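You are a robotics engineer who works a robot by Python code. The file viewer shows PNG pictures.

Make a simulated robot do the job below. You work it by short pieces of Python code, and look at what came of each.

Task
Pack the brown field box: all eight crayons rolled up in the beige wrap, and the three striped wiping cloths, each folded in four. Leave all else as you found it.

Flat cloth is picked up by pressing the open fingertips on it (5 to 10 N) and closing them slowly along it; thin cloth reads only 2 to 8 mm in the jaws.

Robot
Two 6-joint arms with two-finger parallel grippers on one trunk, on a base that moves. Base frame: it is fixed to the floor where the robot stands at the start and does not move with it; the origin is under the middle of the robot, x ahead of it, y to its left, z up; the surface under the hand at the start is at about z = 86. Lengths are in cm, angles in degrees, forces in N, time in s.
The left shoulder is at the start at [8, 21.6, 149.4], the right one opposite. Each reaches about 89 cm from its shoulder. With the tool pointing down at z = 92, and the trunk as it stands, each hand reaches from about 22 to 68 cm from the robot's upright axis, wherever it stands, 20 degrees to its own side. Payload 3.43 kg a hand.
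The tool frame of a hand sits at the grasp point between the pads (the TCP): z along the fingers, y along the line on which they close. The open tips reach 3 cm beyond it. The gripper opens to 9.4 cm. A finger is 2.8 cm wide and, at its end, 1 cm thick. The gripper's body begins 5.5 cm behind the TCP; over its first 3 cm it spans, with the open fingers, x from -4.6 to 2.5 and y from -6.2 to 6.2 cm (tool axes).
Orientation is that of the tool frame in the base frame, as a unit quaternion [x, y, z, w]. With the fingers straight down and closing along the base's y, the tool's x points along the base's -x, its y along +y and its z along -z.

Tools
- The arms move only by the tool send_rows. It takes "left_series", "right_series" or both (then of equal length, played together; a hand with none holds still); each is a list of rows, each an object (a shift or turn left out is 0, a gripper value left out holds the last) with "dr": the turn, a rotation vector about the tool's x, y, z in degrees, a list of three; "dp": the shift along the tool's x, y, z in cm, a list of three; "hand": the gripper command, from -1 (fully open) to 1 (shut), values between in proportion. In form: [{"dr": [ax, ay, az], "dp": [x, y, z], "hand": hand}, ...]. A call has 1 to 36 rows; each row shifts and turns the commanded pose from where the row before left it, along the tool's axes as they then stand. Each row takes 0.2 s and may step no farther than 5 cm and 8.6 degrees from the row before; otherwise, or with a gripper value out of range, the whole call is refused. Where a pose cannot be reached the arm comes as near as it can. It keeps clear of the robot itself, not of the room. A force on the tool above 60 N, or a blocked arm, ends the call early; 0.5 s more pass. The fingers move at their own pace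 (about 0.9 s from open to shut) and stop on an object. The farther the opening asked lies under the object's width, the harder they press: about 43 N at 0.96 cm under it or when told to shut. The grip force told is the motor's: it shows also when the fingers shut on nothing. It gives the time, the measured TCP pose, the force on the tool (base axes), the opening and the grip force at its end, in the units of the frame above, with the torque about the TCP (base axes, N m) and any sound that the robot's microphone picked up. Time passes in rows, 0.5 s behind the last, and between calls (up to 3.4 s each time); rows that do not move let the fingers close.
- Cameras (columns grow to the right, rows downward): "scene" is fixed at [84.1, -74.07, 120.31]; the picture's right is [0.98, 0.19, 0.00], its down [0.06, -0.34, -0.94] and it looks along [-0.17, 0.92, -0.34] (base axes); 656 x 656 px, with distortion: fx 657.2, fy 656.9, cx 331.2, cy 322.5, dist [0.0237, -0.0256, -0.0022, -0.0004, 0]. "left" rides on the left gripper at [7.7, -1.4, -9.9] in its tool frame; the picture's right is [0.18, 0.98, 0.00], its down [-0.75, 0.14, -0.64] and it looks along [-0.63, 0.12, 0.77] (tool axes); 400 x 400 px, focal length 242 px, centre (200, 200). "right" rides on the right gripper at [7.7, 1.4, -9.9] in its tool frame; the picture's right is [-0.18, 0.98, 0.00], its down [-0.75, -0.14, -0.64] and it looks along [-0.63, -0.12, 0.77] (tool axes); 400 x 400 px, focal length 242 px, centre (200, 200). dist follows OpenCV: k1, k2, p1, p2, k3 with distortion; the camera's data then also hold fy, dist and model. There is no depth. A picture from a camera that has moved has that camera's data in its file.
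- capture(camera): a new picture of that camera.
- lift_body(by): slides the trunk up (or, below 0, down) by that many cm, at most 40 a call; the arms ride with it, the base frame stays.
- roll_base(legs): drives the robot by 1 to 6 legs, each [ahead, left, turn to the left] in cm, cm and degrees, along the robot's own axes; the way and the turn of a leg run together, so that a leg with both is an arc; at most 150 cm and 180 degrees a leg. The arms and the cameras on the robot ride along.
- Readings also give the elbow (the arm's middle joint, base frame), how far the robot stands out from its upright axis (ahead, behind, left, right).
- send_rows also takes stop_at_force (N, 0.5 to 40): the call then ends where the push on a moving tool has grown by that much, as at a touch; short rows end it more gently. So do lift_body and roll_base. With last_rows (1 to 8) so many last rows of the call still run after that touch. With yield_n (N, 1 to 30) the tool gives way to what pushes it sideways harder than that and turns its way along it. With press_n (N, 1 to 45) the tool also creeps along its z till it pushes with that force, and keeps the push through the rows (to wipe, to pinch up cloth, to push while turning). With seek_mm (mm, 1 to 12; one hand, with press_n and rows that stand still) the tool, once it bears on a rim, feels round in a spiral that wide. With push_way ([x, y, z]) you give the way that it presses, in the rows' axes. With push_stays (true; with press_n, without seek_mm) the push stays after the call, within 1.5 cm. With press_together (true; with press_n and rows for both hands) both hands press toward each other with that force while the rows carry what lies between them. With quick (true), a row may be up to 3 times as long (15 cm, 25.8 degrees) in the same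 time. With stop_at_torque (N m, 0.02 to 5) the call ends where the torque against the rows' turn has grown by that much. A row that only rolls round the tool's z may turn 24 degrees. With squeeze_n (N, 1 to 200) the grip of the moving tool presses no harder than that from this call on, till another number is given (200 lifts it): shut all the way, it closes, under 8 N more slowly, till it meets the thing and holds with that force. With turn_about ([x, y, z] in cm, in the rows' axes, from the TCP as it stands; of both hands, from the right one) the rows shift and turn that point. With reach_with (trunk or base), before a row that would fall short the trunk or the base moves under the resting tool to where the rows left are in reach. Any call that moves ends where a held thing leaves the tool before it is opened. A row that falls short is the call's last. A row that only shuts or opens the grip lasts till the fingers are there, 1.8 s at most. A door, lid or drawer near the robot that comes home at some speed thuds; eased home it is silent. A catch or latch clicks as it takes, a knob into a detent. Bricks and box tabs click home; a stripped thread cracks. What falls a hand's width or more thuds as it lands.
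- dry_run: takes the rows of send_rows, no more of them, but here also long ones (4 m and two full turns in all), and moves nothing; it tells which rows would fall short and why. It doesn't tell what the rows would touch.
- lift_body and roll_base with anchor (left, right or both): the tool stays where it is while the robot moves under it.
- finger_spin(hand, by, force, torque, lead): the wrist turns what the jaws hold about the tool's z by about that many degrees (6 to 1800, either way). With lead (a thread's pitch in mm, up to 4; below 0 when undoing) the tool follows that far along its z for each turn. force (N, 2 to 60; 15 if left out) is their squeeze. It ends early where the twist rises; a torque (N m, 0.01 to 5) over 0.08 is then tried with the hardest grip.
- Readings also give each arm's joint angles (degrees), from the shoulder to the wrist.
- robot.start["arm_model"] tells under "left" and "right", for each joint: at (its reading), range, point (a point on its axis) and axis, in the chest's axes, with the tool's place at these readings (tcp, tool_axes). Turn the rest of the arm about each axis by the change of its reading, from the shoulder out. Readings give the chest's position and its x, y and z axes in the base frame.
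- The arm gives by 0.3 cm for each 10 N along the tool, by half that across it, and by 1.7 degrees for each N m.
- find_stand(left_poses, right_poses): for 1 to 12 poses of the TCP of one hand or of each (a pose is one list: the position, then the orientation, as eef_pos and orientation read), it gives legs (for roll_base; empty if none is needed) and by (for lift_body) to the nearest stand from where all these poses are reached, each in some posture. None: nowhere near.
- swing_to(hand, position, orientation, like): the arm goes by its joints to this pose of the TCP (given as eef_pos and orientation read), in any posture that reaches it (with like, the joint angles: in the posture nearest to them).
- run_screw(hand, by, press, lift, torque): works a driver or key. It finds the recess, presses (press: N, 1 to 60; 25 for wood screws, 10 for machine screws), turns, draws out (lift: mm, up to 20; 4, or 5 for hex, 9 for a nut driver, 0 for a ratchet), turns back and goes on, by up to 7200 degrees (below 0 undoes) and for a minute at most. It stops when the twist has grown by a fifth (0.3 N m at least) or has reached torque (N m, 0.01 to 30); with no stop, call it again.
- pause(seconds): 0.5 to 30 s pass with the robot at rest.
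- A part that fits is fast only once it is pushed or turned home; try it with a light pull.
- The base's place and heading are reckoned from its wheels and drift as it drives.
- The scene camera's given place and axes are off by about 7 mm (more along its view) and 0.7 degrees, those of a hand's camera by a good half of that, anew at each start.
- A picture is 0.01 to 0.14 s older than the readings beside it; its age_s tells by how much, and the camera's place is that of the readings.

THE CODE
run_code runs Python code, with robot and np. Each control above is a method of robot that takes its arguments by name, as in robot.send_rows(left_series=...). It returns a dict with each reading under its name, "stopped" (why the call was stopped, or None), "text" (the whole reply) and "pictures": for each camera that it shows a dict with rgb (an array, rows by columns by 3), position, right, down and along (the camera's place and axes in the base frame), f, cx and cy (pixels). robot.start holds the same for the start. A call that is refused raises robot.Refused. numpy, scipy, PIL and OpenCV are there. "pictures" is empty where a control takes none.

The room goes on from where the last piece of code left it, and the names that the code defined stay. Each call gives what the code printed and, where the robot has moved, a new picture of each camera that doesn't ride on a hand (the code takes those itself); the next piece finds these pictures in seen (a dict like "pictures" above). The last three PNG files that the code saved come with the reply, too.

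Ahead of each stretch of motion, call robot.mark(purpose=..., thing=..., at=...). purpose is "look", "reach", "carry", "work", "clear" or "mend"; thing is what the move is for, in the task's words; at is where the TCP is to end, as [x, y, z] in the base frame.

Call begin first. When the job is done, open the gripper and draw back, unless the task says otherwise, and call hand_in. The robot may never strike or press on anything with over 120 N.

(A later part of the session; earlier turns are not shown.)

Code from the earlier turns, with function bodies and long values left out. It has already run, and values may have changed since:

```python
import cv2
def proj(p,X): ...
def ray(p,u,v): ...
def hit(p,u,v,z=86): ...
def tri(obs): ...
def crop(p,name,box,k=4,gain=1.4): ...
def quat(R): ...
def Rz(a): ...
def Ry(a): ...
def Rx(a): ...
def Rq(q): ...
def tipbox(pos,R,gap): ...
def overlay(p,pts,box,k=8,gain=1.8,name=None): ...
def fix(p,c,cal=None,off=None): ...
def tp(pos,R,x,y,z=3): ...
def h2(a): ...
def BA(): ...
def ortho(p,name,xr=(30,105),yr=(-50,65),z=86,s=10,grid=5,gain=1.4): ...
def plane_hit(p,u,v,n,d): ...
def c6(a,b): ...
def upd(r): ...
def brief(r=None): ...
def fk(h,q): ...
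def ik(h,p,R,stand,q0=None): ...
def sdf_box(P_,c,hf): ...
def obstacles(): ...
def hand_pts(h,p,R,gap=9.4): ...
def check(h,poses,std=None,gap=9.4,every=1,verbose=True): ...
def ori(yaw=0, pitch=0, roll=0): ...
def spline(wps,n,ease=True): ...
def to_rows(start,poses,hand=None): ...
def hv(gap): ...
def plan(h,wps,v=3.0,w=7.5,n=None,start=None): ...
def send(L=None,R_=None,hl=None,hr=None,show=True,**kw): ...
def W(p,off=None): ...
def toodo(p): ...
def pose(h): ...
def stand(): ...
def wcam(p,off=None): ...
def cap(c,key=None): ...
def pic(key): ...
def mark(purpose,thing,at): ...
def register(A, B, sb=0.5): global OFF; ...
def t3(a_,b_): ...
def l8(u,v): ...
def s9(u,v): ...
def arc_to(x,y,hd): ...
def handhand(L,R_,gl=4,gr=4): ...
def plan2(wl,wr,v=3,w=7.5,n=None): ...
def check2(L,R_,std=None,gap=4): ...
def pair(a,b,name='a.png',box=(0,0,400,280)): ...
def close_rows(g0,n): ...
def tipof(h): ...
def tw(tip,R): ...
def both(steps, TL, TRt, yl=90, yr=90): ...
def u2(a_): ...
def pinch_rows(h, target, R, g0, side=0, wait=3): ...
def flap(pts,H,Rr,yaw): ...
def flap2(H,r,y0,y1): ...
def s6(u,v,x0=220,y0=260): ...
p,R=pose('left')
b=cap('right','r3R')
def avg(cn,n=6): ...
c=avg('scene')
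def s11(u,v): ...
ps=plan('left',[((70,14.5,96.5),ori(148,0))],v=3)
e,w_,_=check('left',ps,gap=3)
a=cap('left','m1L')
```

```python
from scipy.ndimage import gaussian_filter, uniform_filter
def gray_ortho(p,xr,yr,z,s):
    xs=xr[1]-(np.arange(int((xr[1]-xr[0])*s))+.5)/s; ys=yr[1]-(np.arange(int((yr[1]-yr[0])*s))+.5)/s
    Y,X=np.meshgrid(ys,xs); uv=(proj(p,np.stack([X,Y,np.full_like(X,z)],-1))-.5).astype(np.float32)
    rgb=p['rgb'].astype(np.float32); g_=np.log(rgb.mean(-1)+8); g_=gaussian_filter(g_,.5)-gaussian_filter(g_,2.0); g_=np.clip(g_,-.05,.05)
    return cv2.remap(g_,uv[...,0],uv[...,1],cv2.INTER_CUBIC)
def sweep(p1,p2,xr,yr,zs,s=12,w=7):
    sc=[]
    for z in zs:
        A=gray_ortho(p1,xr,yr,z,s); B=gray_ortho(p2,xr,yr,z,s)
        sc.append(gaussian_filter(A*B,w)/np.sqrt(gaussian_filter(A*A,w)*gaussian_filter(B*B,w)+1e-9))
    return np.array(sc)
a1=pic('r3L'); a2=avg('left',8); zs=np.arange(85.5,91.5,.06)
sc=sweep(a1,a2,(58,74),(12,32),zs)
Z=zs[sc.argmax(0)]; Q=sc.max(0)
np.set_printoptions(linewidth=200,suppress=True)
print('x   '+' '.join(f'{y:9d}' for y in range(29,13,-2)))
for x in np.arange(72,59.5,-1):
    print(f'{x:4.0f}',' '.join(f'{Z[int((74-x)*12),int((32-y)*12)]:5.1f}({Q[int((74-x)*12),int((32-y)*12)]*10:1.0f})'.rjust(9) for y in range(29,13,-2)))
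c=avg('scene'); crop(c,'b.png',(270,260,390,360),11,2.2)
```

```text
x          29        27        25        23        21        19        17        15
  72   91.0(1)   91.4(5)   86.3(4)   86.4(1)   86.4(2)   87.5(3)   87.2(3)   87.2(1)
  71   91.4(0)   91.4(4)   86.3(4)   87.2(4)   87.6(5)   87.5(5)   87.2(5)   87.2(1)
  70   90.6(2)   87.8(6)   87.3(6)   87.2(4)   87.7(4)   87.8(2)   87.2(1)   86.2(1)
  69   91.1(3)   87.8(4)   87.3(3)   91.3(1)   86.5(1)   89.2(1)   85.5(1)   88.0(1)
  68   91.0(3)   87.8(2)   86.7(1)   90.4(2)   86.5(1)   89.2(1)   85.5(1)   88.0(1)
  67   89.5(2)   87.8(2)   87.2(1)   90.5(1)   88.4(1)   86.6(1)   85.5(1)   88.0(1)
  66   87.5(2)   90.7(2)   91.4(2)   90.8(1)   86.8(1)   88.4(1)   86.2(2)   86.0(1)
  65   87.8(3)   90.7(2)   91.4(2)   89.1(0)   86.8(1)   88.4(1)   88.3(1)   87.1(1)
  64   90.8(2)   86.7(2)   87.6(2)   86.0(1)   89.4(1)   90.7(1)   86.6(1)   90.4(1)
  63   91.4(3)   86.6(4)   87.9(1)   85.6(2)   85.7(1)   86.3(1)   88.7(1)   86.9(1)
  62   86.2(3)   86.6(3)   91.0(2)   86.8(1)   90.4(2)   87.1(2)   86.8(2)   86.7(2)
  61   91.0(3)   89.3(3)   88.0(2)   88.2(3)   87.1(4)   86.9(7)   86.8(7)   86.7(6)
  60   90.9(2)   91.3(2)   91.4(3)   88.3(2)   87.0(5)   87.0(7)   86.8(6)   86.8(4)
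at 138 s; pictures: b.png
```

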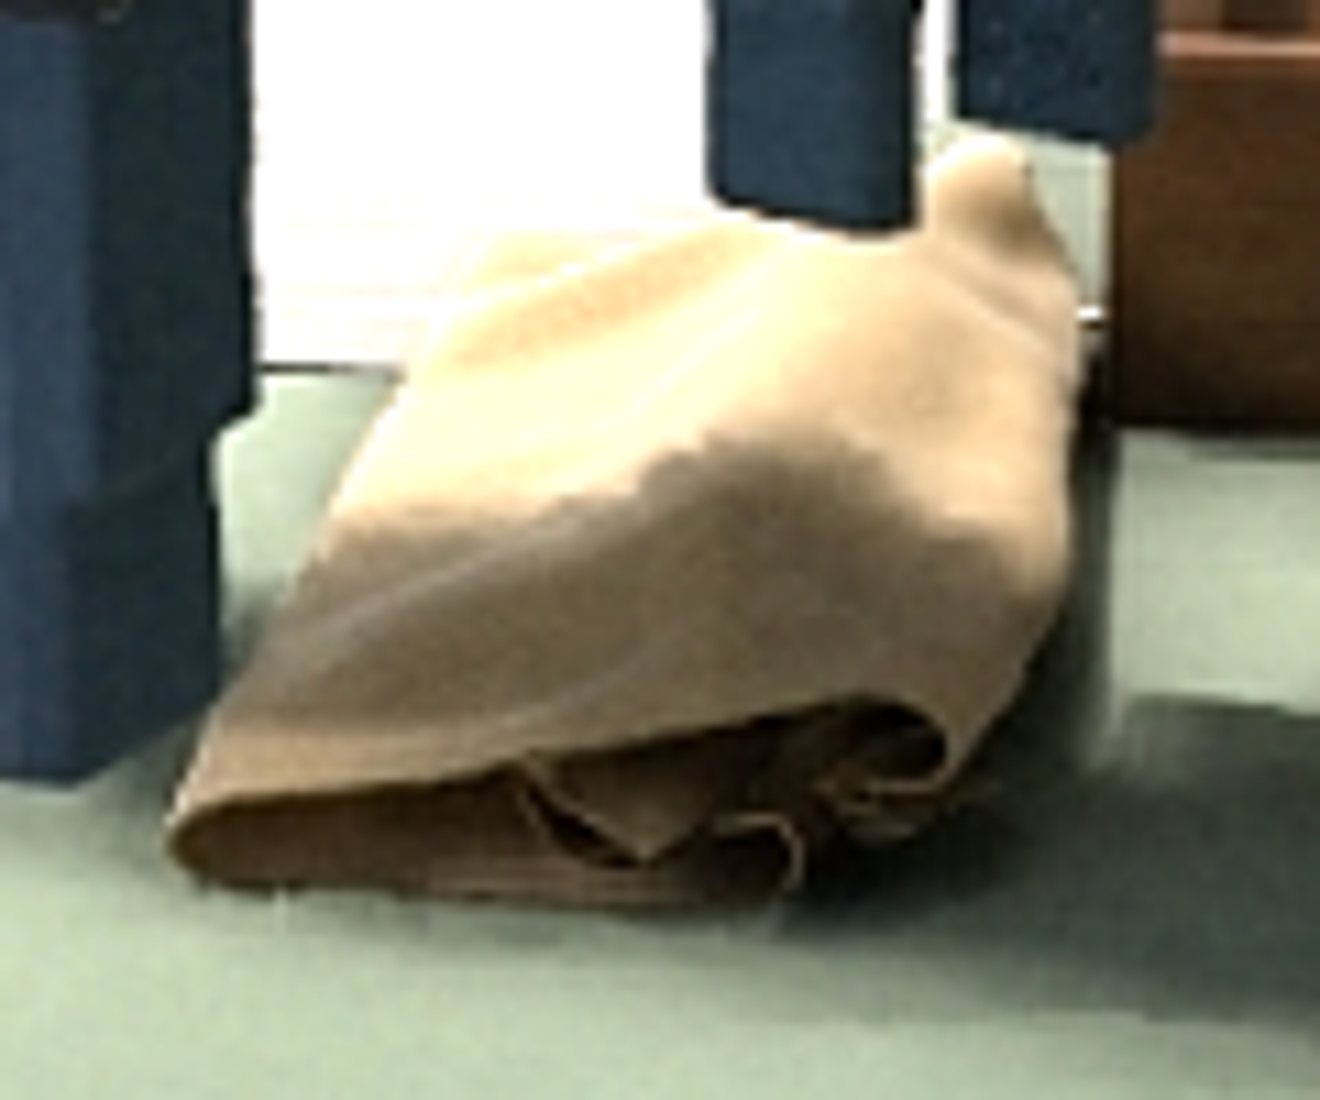

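```python
mark('mend','crayon roll',(62.4,19,90))
L,R_=plan2([((68,25,99),ori(125)),((65,39,99),ori(95))],[((64,-3,97.5),ori(45)),((62.6,13,94.5),ori(8)),((62.4,18.8,92.2),ori(0))],v=3.5); e,hh=check2(L,R_,gap=9)
if e<.3 and hh>2:
    send(L,R_,None,np.linspace(hv(2.5),-1,len(L)),show=False)
    b=cap('right','m2R'); crop(b,'a.png',(0,0,400,280),3,1.4)
    ps=[(np.array([62.4,18.8,z]),ori(0)) for z in np.arange(91.7,88.9,-.35)]
    r=send(R_=ps,stop_at_force=5); print(tipof('right'))
    b=cap('right','m3R'); crop(b,'c.png',(0,0,400,280),3,1.4)
    c=cap('scene','m3S'); crop(c,'b.png',(250,250,400,370),8,1.7)
```

```text
left ik err 0.0 {} qmin [ -14.   28.   66.   -0. -113.   87.] qmax [  11.   37.   84.    0. -103.  163.]
right ik err 0.0 {} qmin [ -34.   25.   54.   -0. -115.  -67.] qmax [ -2.  39.  89.   0. -93.  31.]
rows 13 hand-hand 7.1
t 142.7 stopped stopped in row 7 (right hand): the force on the tool changed by as much as was asked; the commanded pose now lies on the row's line, as far along as the tool got base [7.37, 7.32, 0.9] chest z 140.65
  left [65.26, 38.78, 98.84] ypr [98.6  0.4  0.1] F [0.3, -1.1, -0.3] gap 4.01 grip 0.0 q [10.7, 28.3, 0.0, 84.4, 0.4, -112.8, 87.5]
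  right [62.59, 18.65, 90.42] ypr [ 3.4 -0.3 -0.2] F [1.0, 0.7, 1.5] gap 9.41 grip 0.1 q [-34.5, 38.9, 0.0, 50.9, -0.3, -89.5, 31.6]
  >> ["right joints allow a turn about the tool's z of: [140.0, -200.0]", "stopped in row 7 (right hand): the force on the tool changed by as much as was asked; the commanded pose now lies on the row's line, as far along as the tool got"]
[62.47409873 18.86320434 87.42007793]
at 143 s; pictures: scene, a.png, c.png, b.png
```

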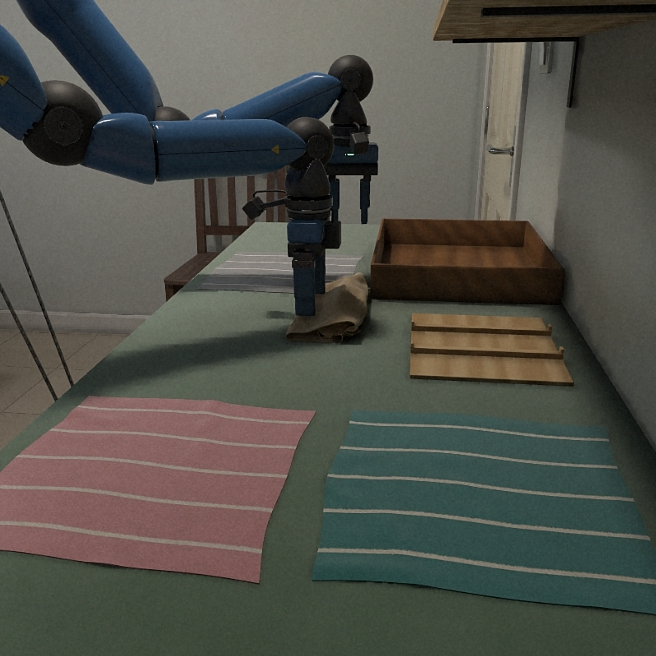

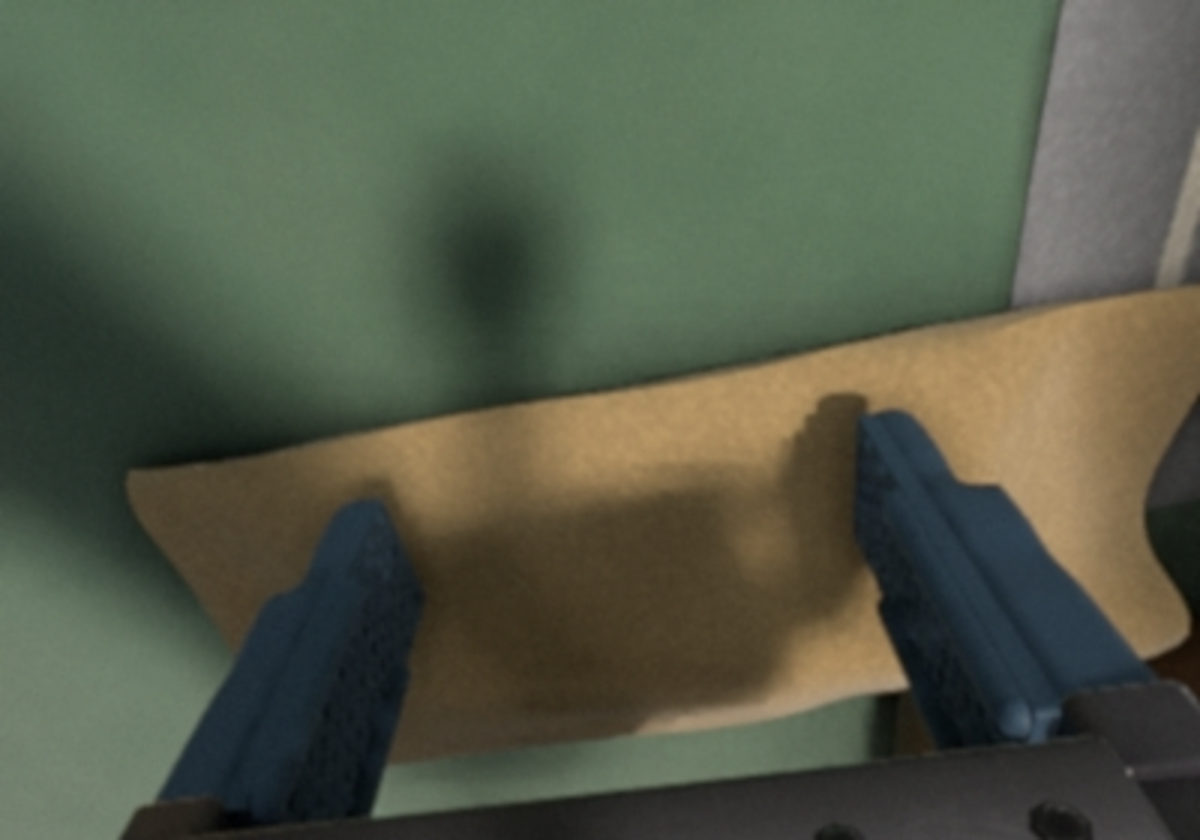

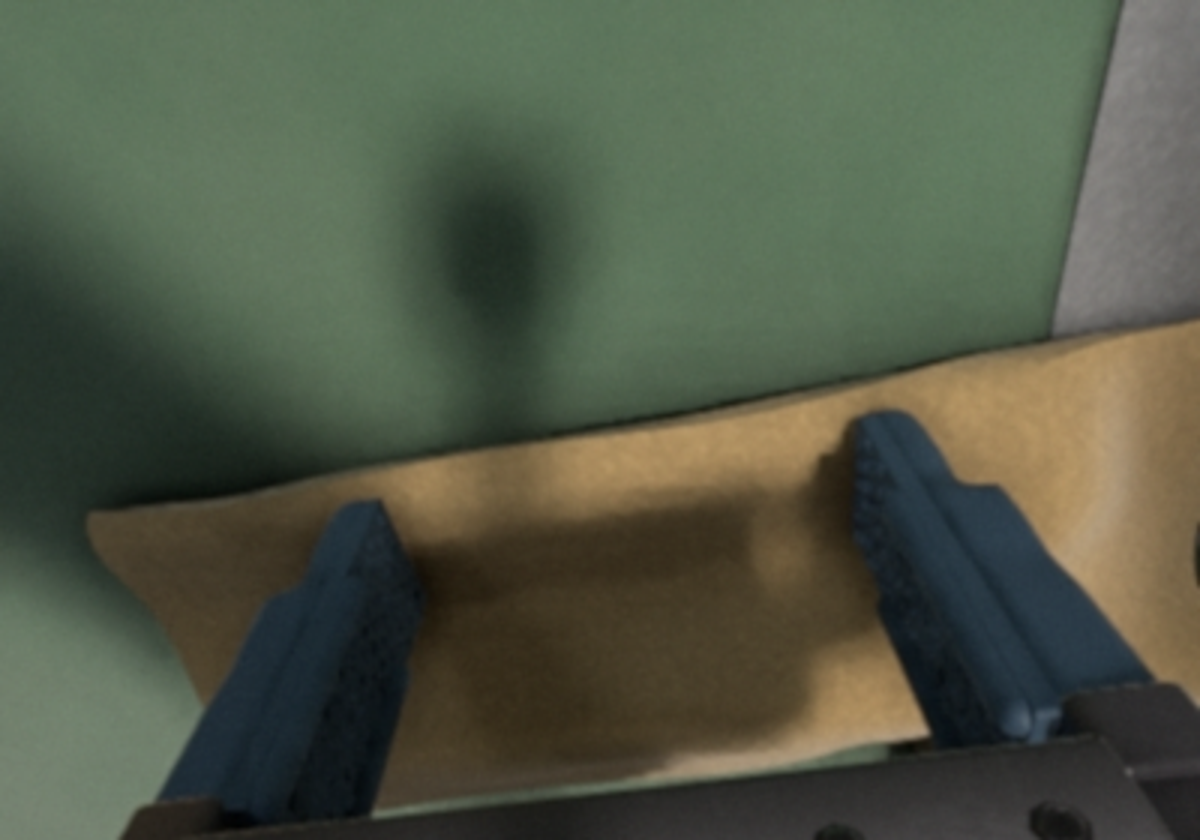

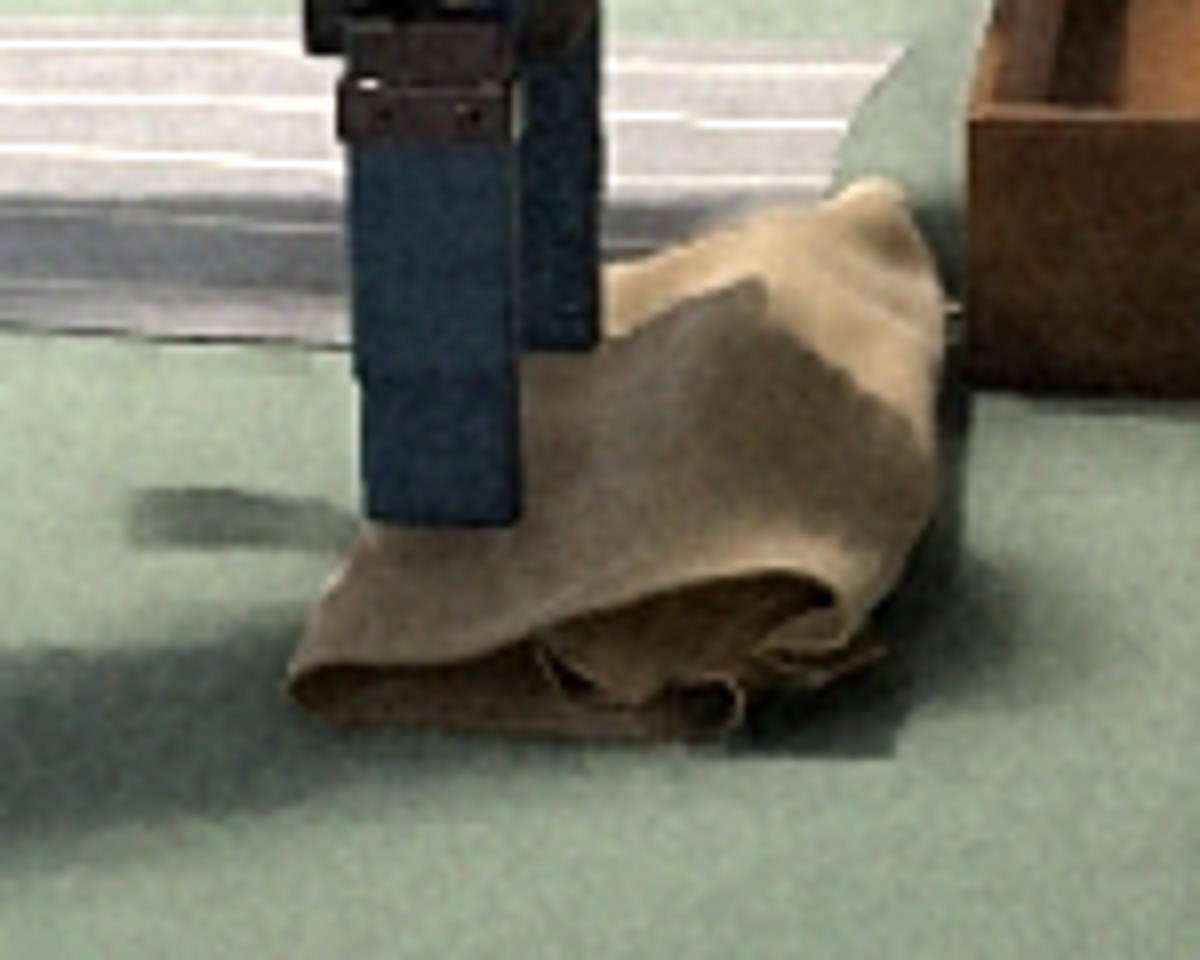

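```python
p,R=pose('right')
mark('mend','crayon roll',p+[-3,-10.5,0])
ps=[(p,R)]*2+plan('right',[(p+[-.3,-5,0],R),(p+[-3,-10.5,0],R)],n=14)
r=send(R_=ps,press_n=4); print(tipof('right'))
b=cap('right','m4R'); crop(b,'c.png',(0,0,400,280),3,1.4)
c=avg('scene',3); crop(c,'b.png',(220,260,400,400),7,1.8)
```

```text
t 146.3 stopped None base [7.37, 7.32, 0.9] chest z 140.66
  left [65.24, 38.77, 98.87] ypr [98.6  0.4 -0.1] F [0.4, -0.9, -0.6] gap 4.01 grip 0.0 q [10.7, 28.3, 0.0, 84.4, 0.4, -112.8, 87.5]
  right [59.37, 8.12, 89.73] ypr [ 3.4 -0.3 -0.2] F [1.6, 0.9, 1.3] gap 9.41 grip 0.1 q [-26.6, 22.5, 0.0, 77.1, -0.3, -99.4, 23.6]
  >> ["right joints allow a turn about the tool's z of: [140.0, -190.0]"]
[59.31552948  8.31461485 86.73007793]
at 147 s; pictures: scene, c.png, b.png
```

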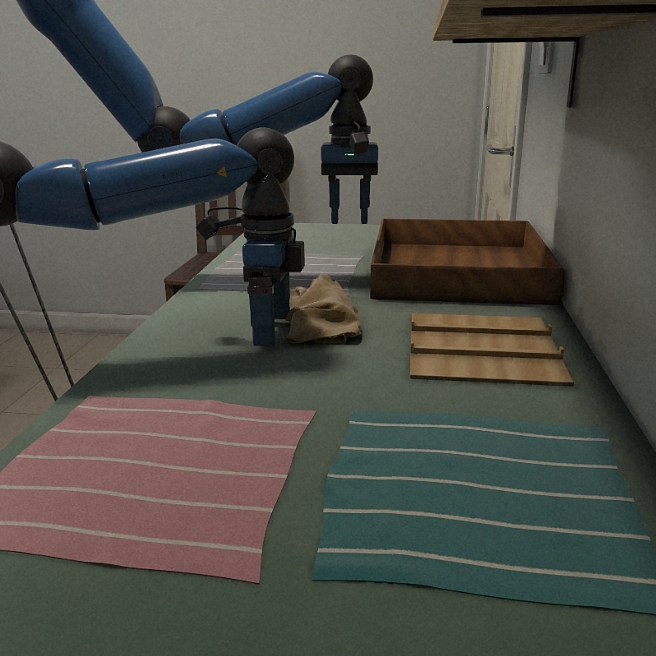

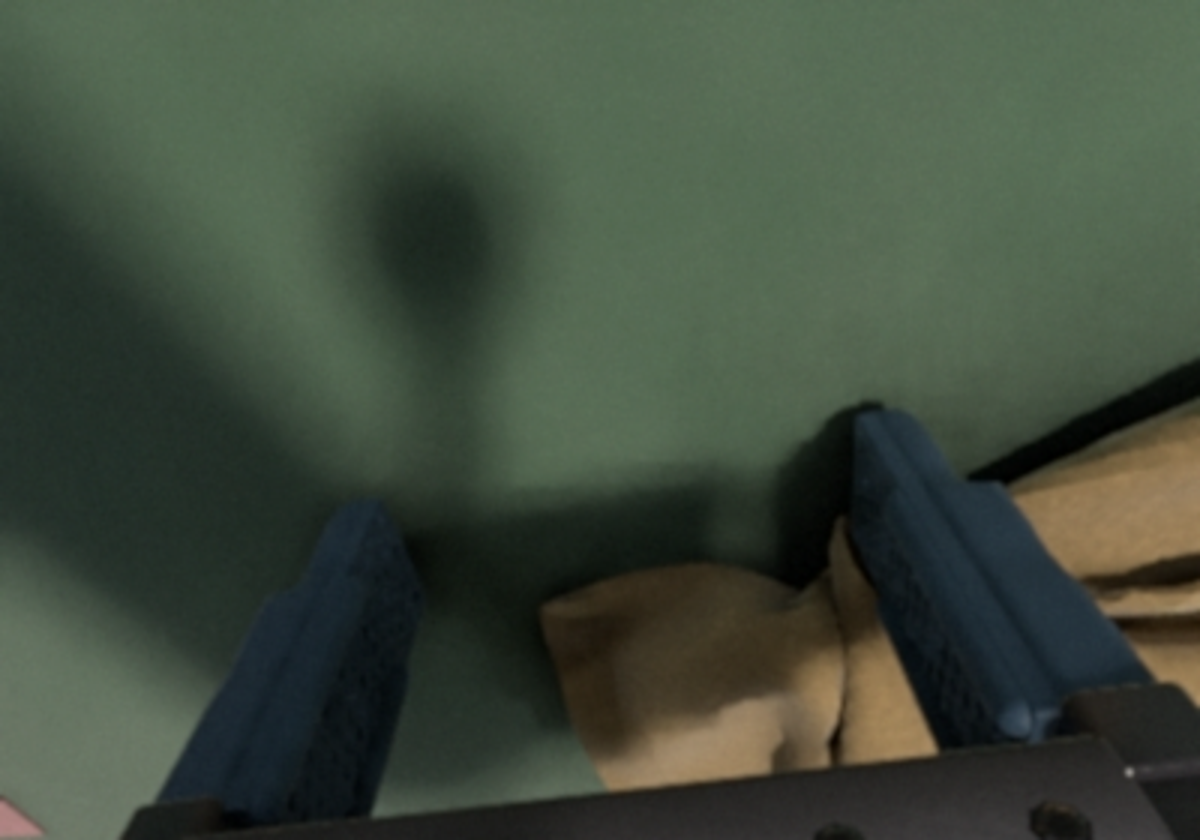

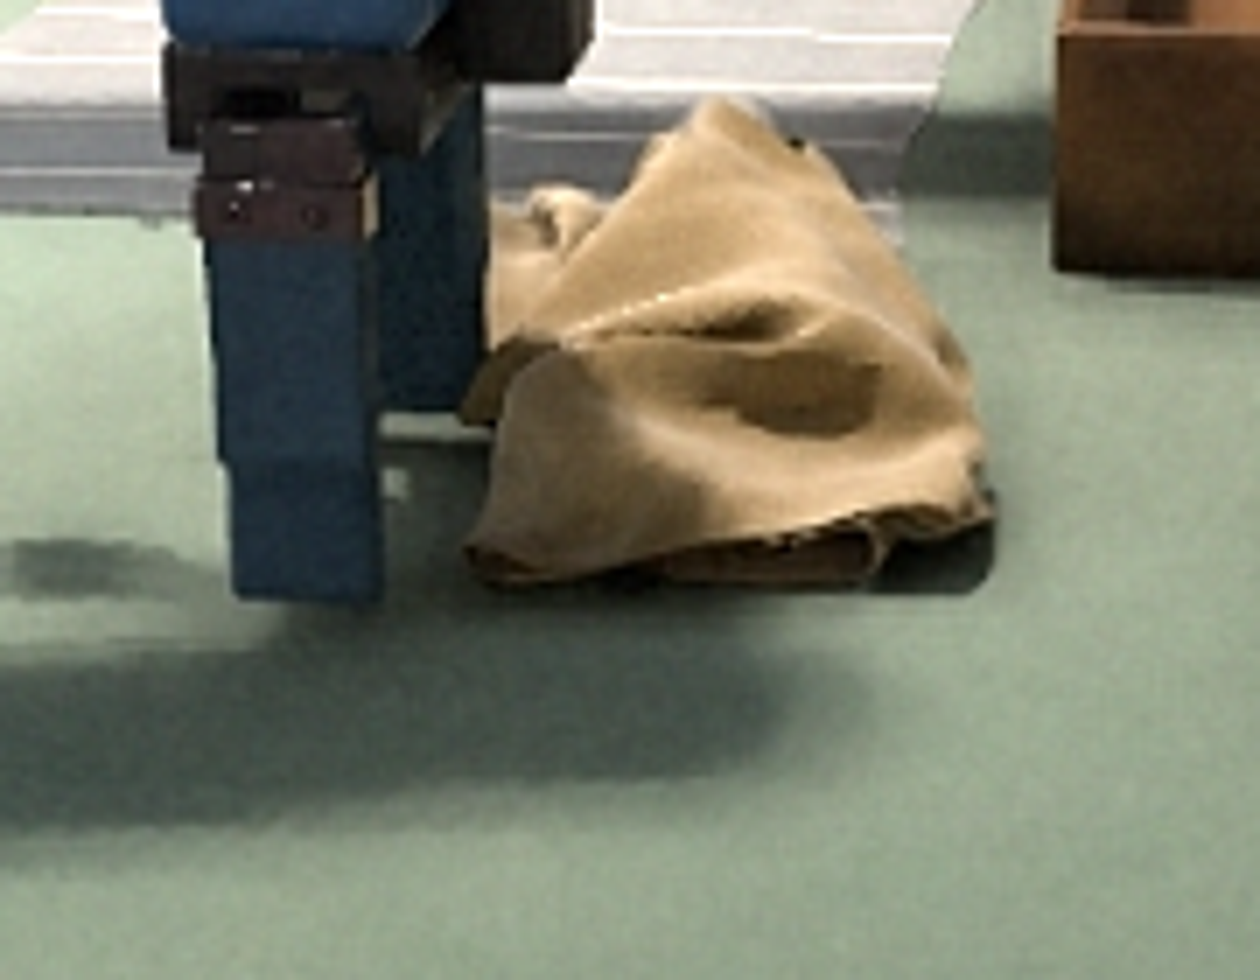

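```python
p,R=pose('right')
mark('look','crayon roll',(65,24,99))
L,R_=plan2([((65,33,99),ori(93)),((65,25.5,99.5),ori(90))],[(p+[-.5,0,3.5],R),((61,3,95.5),ori(35)),((64,0,97),ori(80))],v=3); e,hh=check2(L,R_,gap=9)
send(L,R_,hv(4),np.linspace(-1,hv(4),len(L)))
a=avg('left',3); b=avg('right',3); c=avg('scene',3); cap('left','m5L'); cap('right','m5R'); cap('scene','m5S')
crop(a,'a.png',(0,0,400,260),3,1.4); crop(b,'c.png',(0,0,400,280),3,1.5); crop(c,'b.png',(220,250,400,390),7,1.8)
```

```text
left ik err 0.0 {} qmin [  -5.   27.   85.   -0. -115.   88.] qmax [  10.   28.   87.    0. -113.   98.]
right ik err 0.0 {} qmin [ -27.   22.   80.   -0. -111.  -67.] qmax [ -16.   27.   87.    0. -103.   24.]
rows 16 hand-hand 10.3
t 150.1 stopped None base [7.37, 7.32, 0.9] chest z 140.66
  left [65.18, 25.22, 99.54] ypr [93.2 -0.2  0.1] F [-0.3, -1.9, 1.1] gap 4.01 grip 0.1 q [-4.8, 27.3, 0.0, 87.4, -0.2, -114.8, 97.4]
  right [64.12, -0.22, 97.08] ypr [83.4  0.   0.2] F [1.0, 0.0, 1.3] gap 3.96 grip 0.1 q [-15.5, 26.9, 0.0, 83.5, 0.1, -110.6, -67.2]
  >> ["left joints allow a turn about the tool's z of: [270.0, -70.0]", "right joints allow a turn about the tool's z of: [240.0, -100.0]"]
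at 150 s; pictures: scene, a.png, c.png, b.png
```

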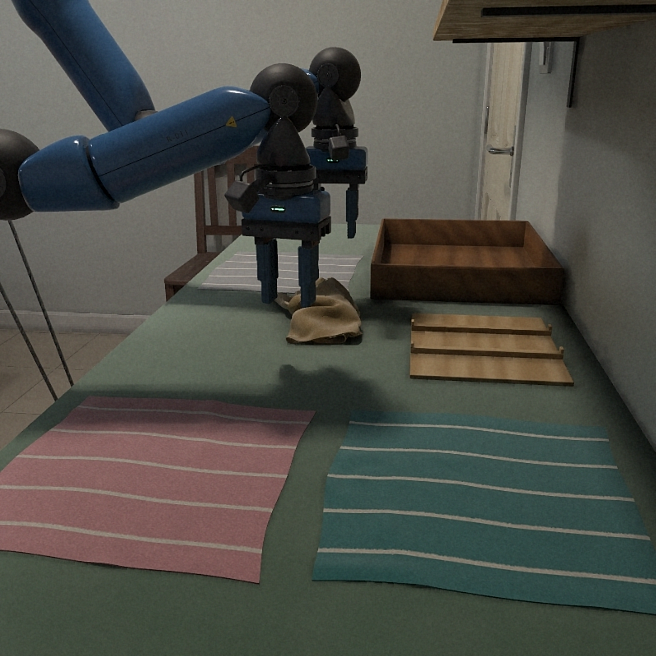

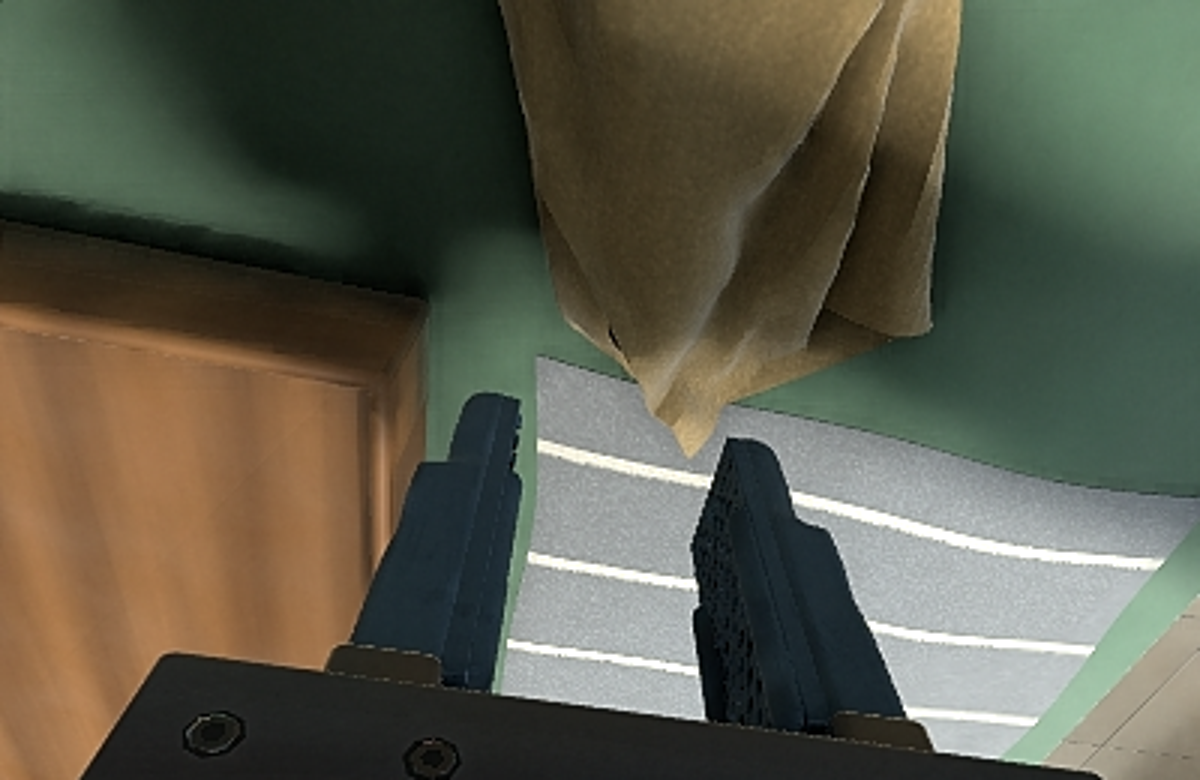

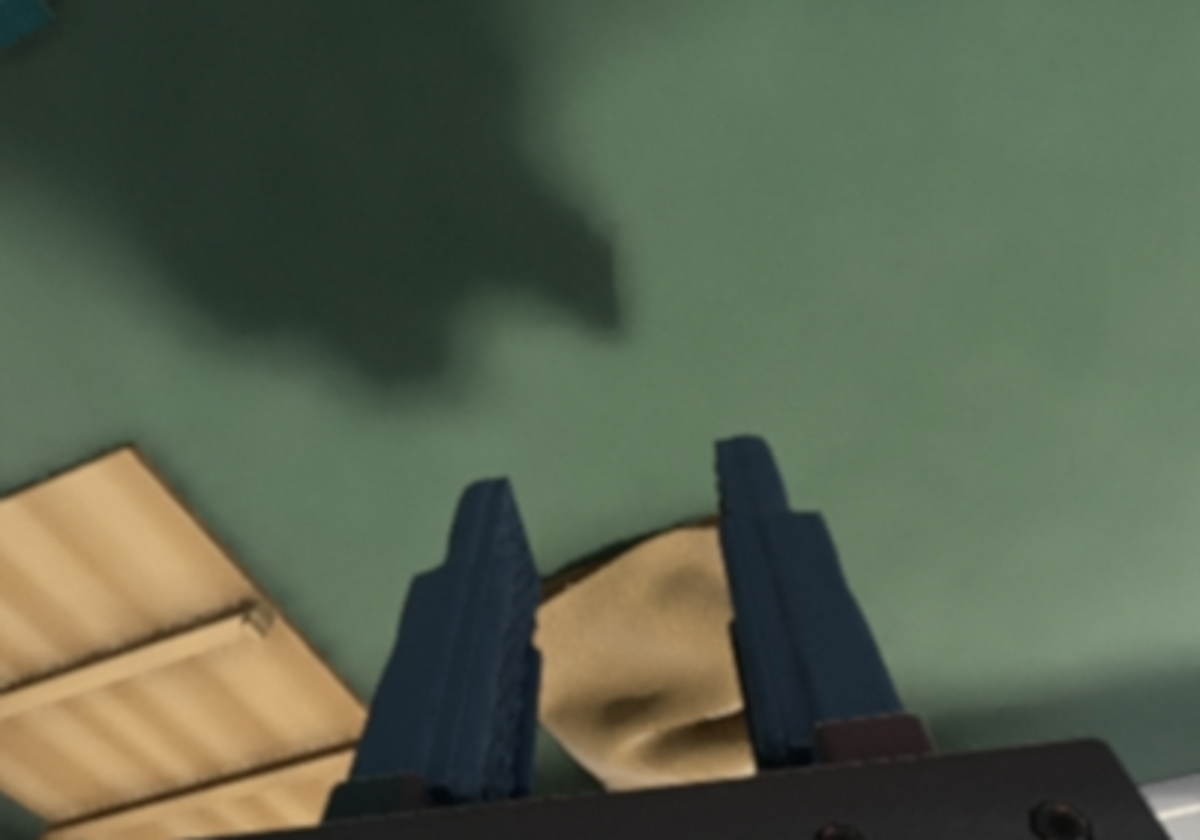

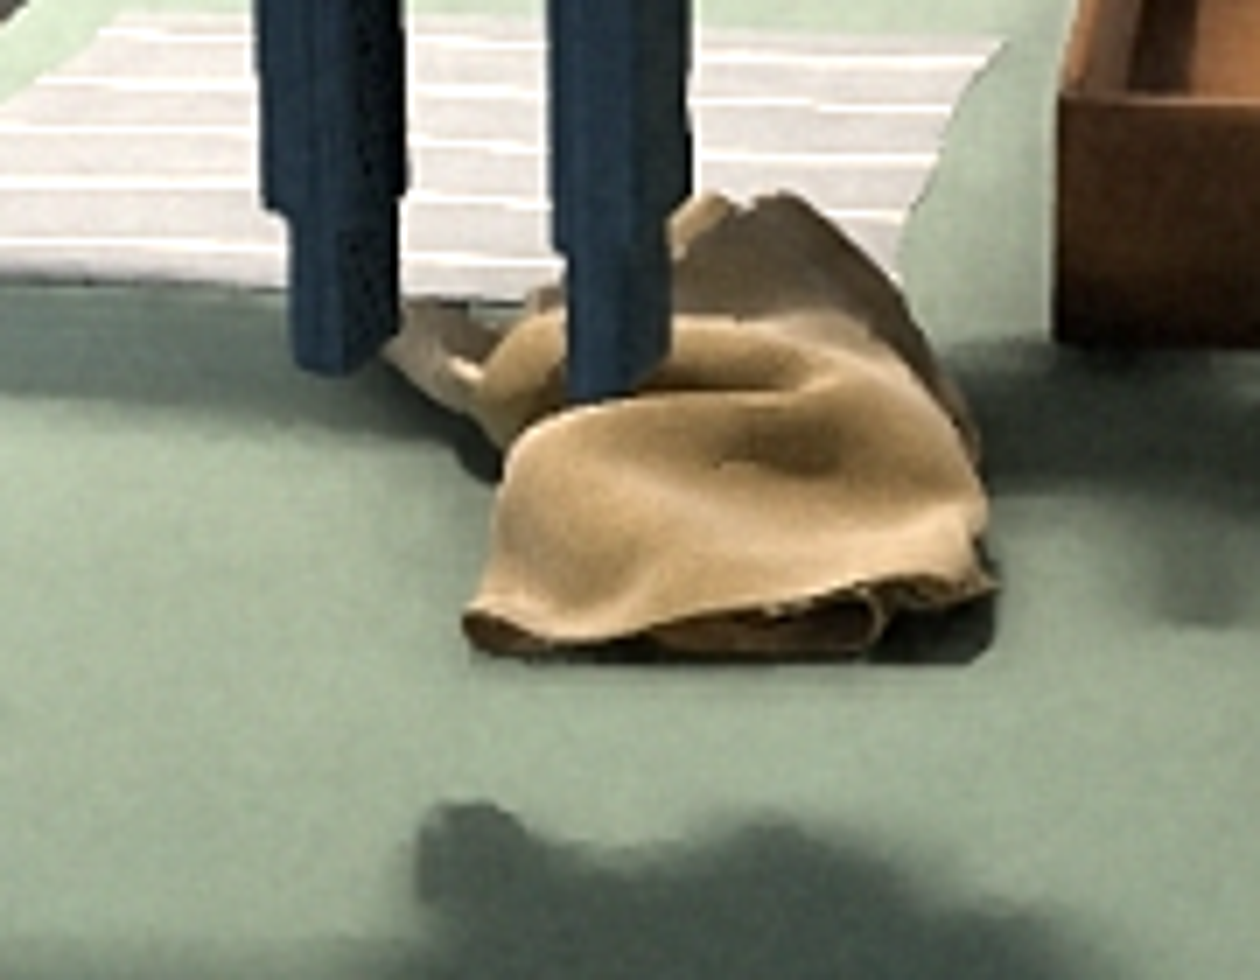

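```python
def s7(u,v,x0=220,y0=250): return (x0+u/7,y0+v/7)
for q,z in [((995,588),86.9),((995,588),86.4),((885,620),86.7),((870,652),86.1),((465,620),86.8),((930,570),87.3)]: print(q,hit(c,*s7(*q),z).round(1))
mark('mend','beige wrap',(71.5,7.5,89.3))
L,R_=plan2([((64,29,99),ori(90))],[((71.3,7.0,93.5),ori(90))],v=2.5); e,hh=check2(L,R_,gap=4)
send(L,R_)
b=avg('right',4); cap('right','m6R'); c=avg('scene',3); a=cap('left','m6L')
crop(b,'c.png',(100,40,340,230),5,1.7); crop(c,'b.png',(280,280,400,370),10,1.9)
ortho(b,'a.png',xr=(60,76),yr=(2,20),z=86.8,s=50,grid=1,gain=1.7)
```

```text
(995, 588) [71.9  8.9 86.9]
(995, 588) [71.7 10.1 86.4]
(885, 620) [70.   7.3 86.7]
(870, 652) [69.7  7.1 86.1]
(465, 620) [62.   5.6 86.8]
(930, 570) [70.7  8.6 87.3]
left ik err 0.0 {} qmin [  -4.   25.   88.   -0. -115.   93.] qmax [  -1.   27.   90.    0. -115.   97.]
right ik err 0.0 {} qmin [ -20.   28.   46.   -0. -109.  -73.] qmax [-16.  44.  80.   0. -91. -68.]
rows 6 hand-hand 8.2
t 151.9 stopped None base [7.37, 7.32, 0.9] chest z 140.66
  left [64.13, 28.85, 98.9] ypr [93.7  0.4  0.1] F [-0.1, -0.2, 0.6] gap 4.01 grip 0.0 q [-0.4, 25.1, 0.0, 89.8, 0.4, -114.9, 93.7]
  right [71.41, 6.7, 93.48] ypr [93.2  0.2  0.2] F [0.6, -0.6, 0.8] gap 3.96 grip 0.0 q [-20.0, 44.5, 0.0, 46.0, -0.1, -90.8, -72.7]
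  >> ["left joints allow a turn about the tool's z of: [260.0, -70.0]", "right joints allow a turn about the tool's z of: [240.0, -100.0]"]
at 152 s; pictures: scene, c.png, b.png, a.png
```

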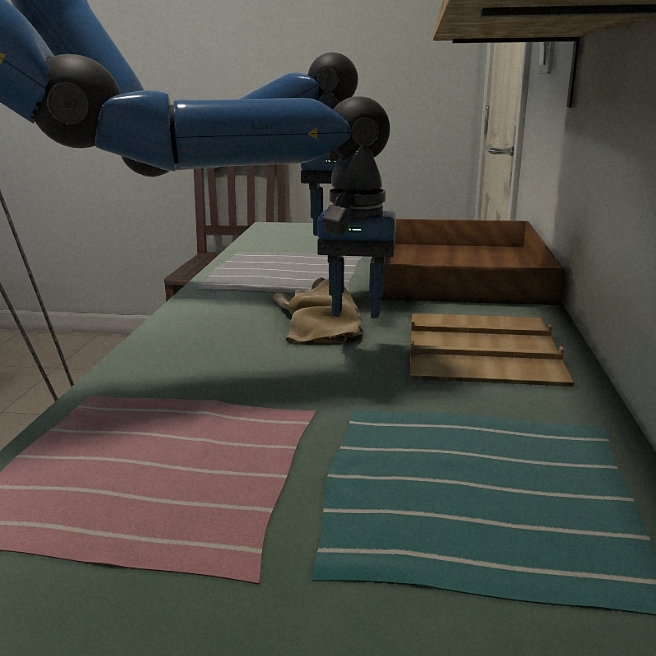

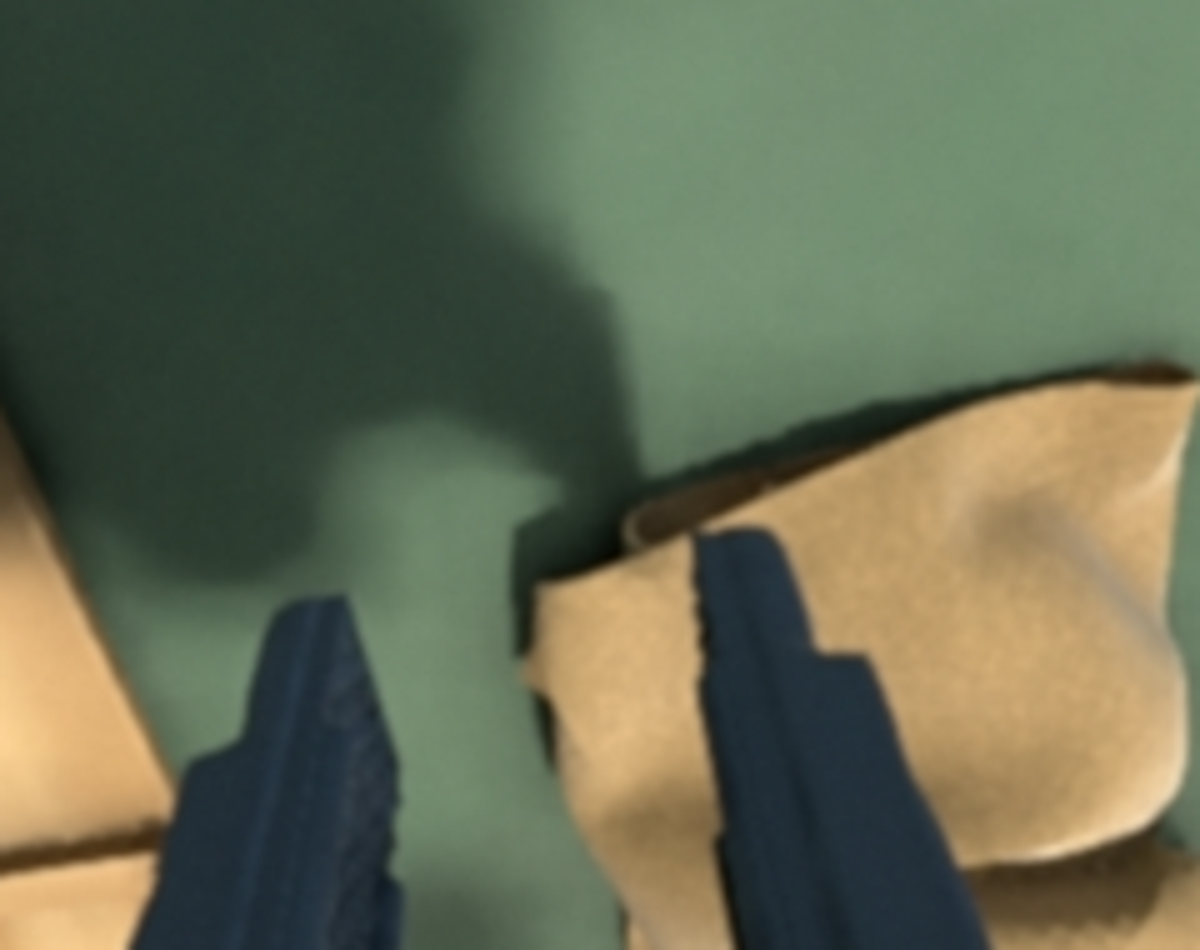

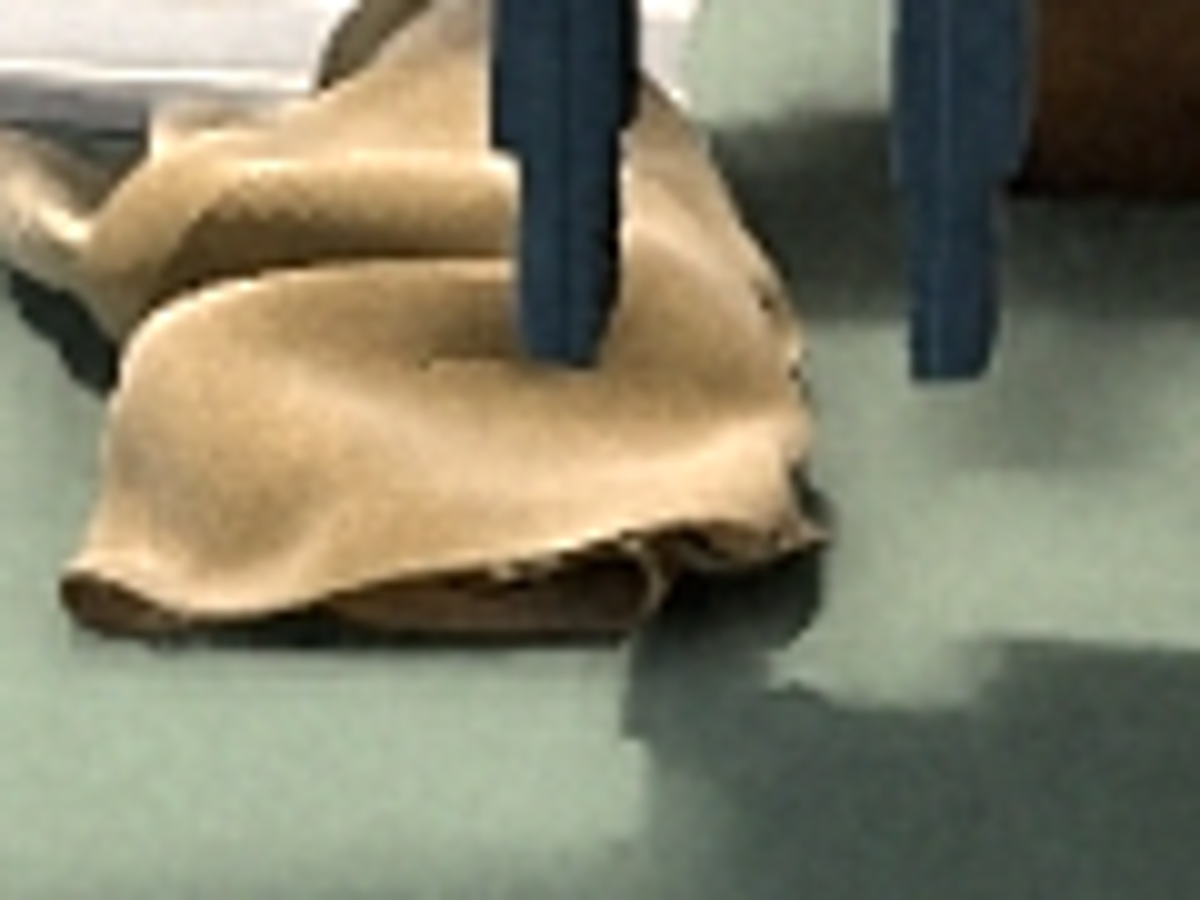

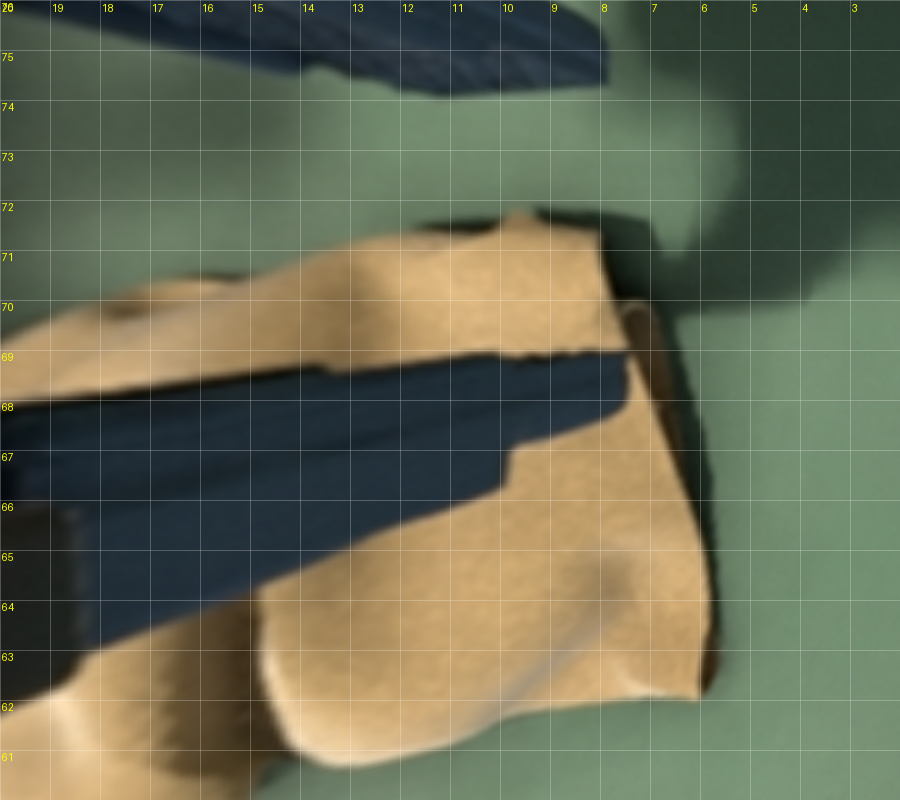

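```python
G=np.array([71.65,9.9,89.35]); R=ori(0)
ps=plan('right',[((71.8,9.5,92.2),ori(15)),(G+[0,0,1.6],R)],v=2,w=8); check('right',ps); print(len(ps),handhand([pose('left')]*len(ps),ps))
send(R_=ps,hr=hv(2.9),show=False)
b=cap('right','m7R'); crop(b,'a.png',(100,40,340,230),5,1.7)
send(R_=plan('right',[(G+[0,0,.5],R)],n=2),show=False)
r=upd(robot.send_rows(right_series=pinch_rows('right',G,R,2.9,+1),press_n=7)); brief(r); print(tipof('right'))
b=avg('right',3); c=avg('scene',3)
crop(b,'c.png',(100,40,340,230),5,1.7); crop(c,'b.png',(280,280,400,370),10,1.9)
```

```text
right ik err 0.0 {'table': np.float64(3.5)} qmin [-22.  45.  28.  -0. -90. -69.] qmax [-20.  51.  45.   0. -79.  20.]
15 6.2
t 156.9 stopped None base [7.37, 7.32, 0.9] chest z 140.66
  left [64.16, 28.85, 99.01] ypr [93.5  0.3  0. ] F [0.1, -0.8, 0.6] gap 4.01 grip 0.0 q [-0.5, 25.3, 0.0, 89.6, 0.3, -115.0, 93.6]
  right [71.7, 9.62, 89.39] ypr [ 3.6 -0.3 -0. ] F [-0.4, 0.5, 4.3] gap 2.88 grip 0.2 q [-22.4, 55.3, 0.0, 17.0, -0.1, -72.0, 19.4]
  >> ['right hand out of reach, approached as far as the arm can: row 4 (row 4: the arm is stretched; short by 0.0 cm and 0.0 degrees)', "right joints allow a turn about the tool's z of: [150.0, 0.0]"]
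[71.63614633  9.89846176 86.39005395]
at 157 s; pictures: scene, a.png, c.png, b.png
```

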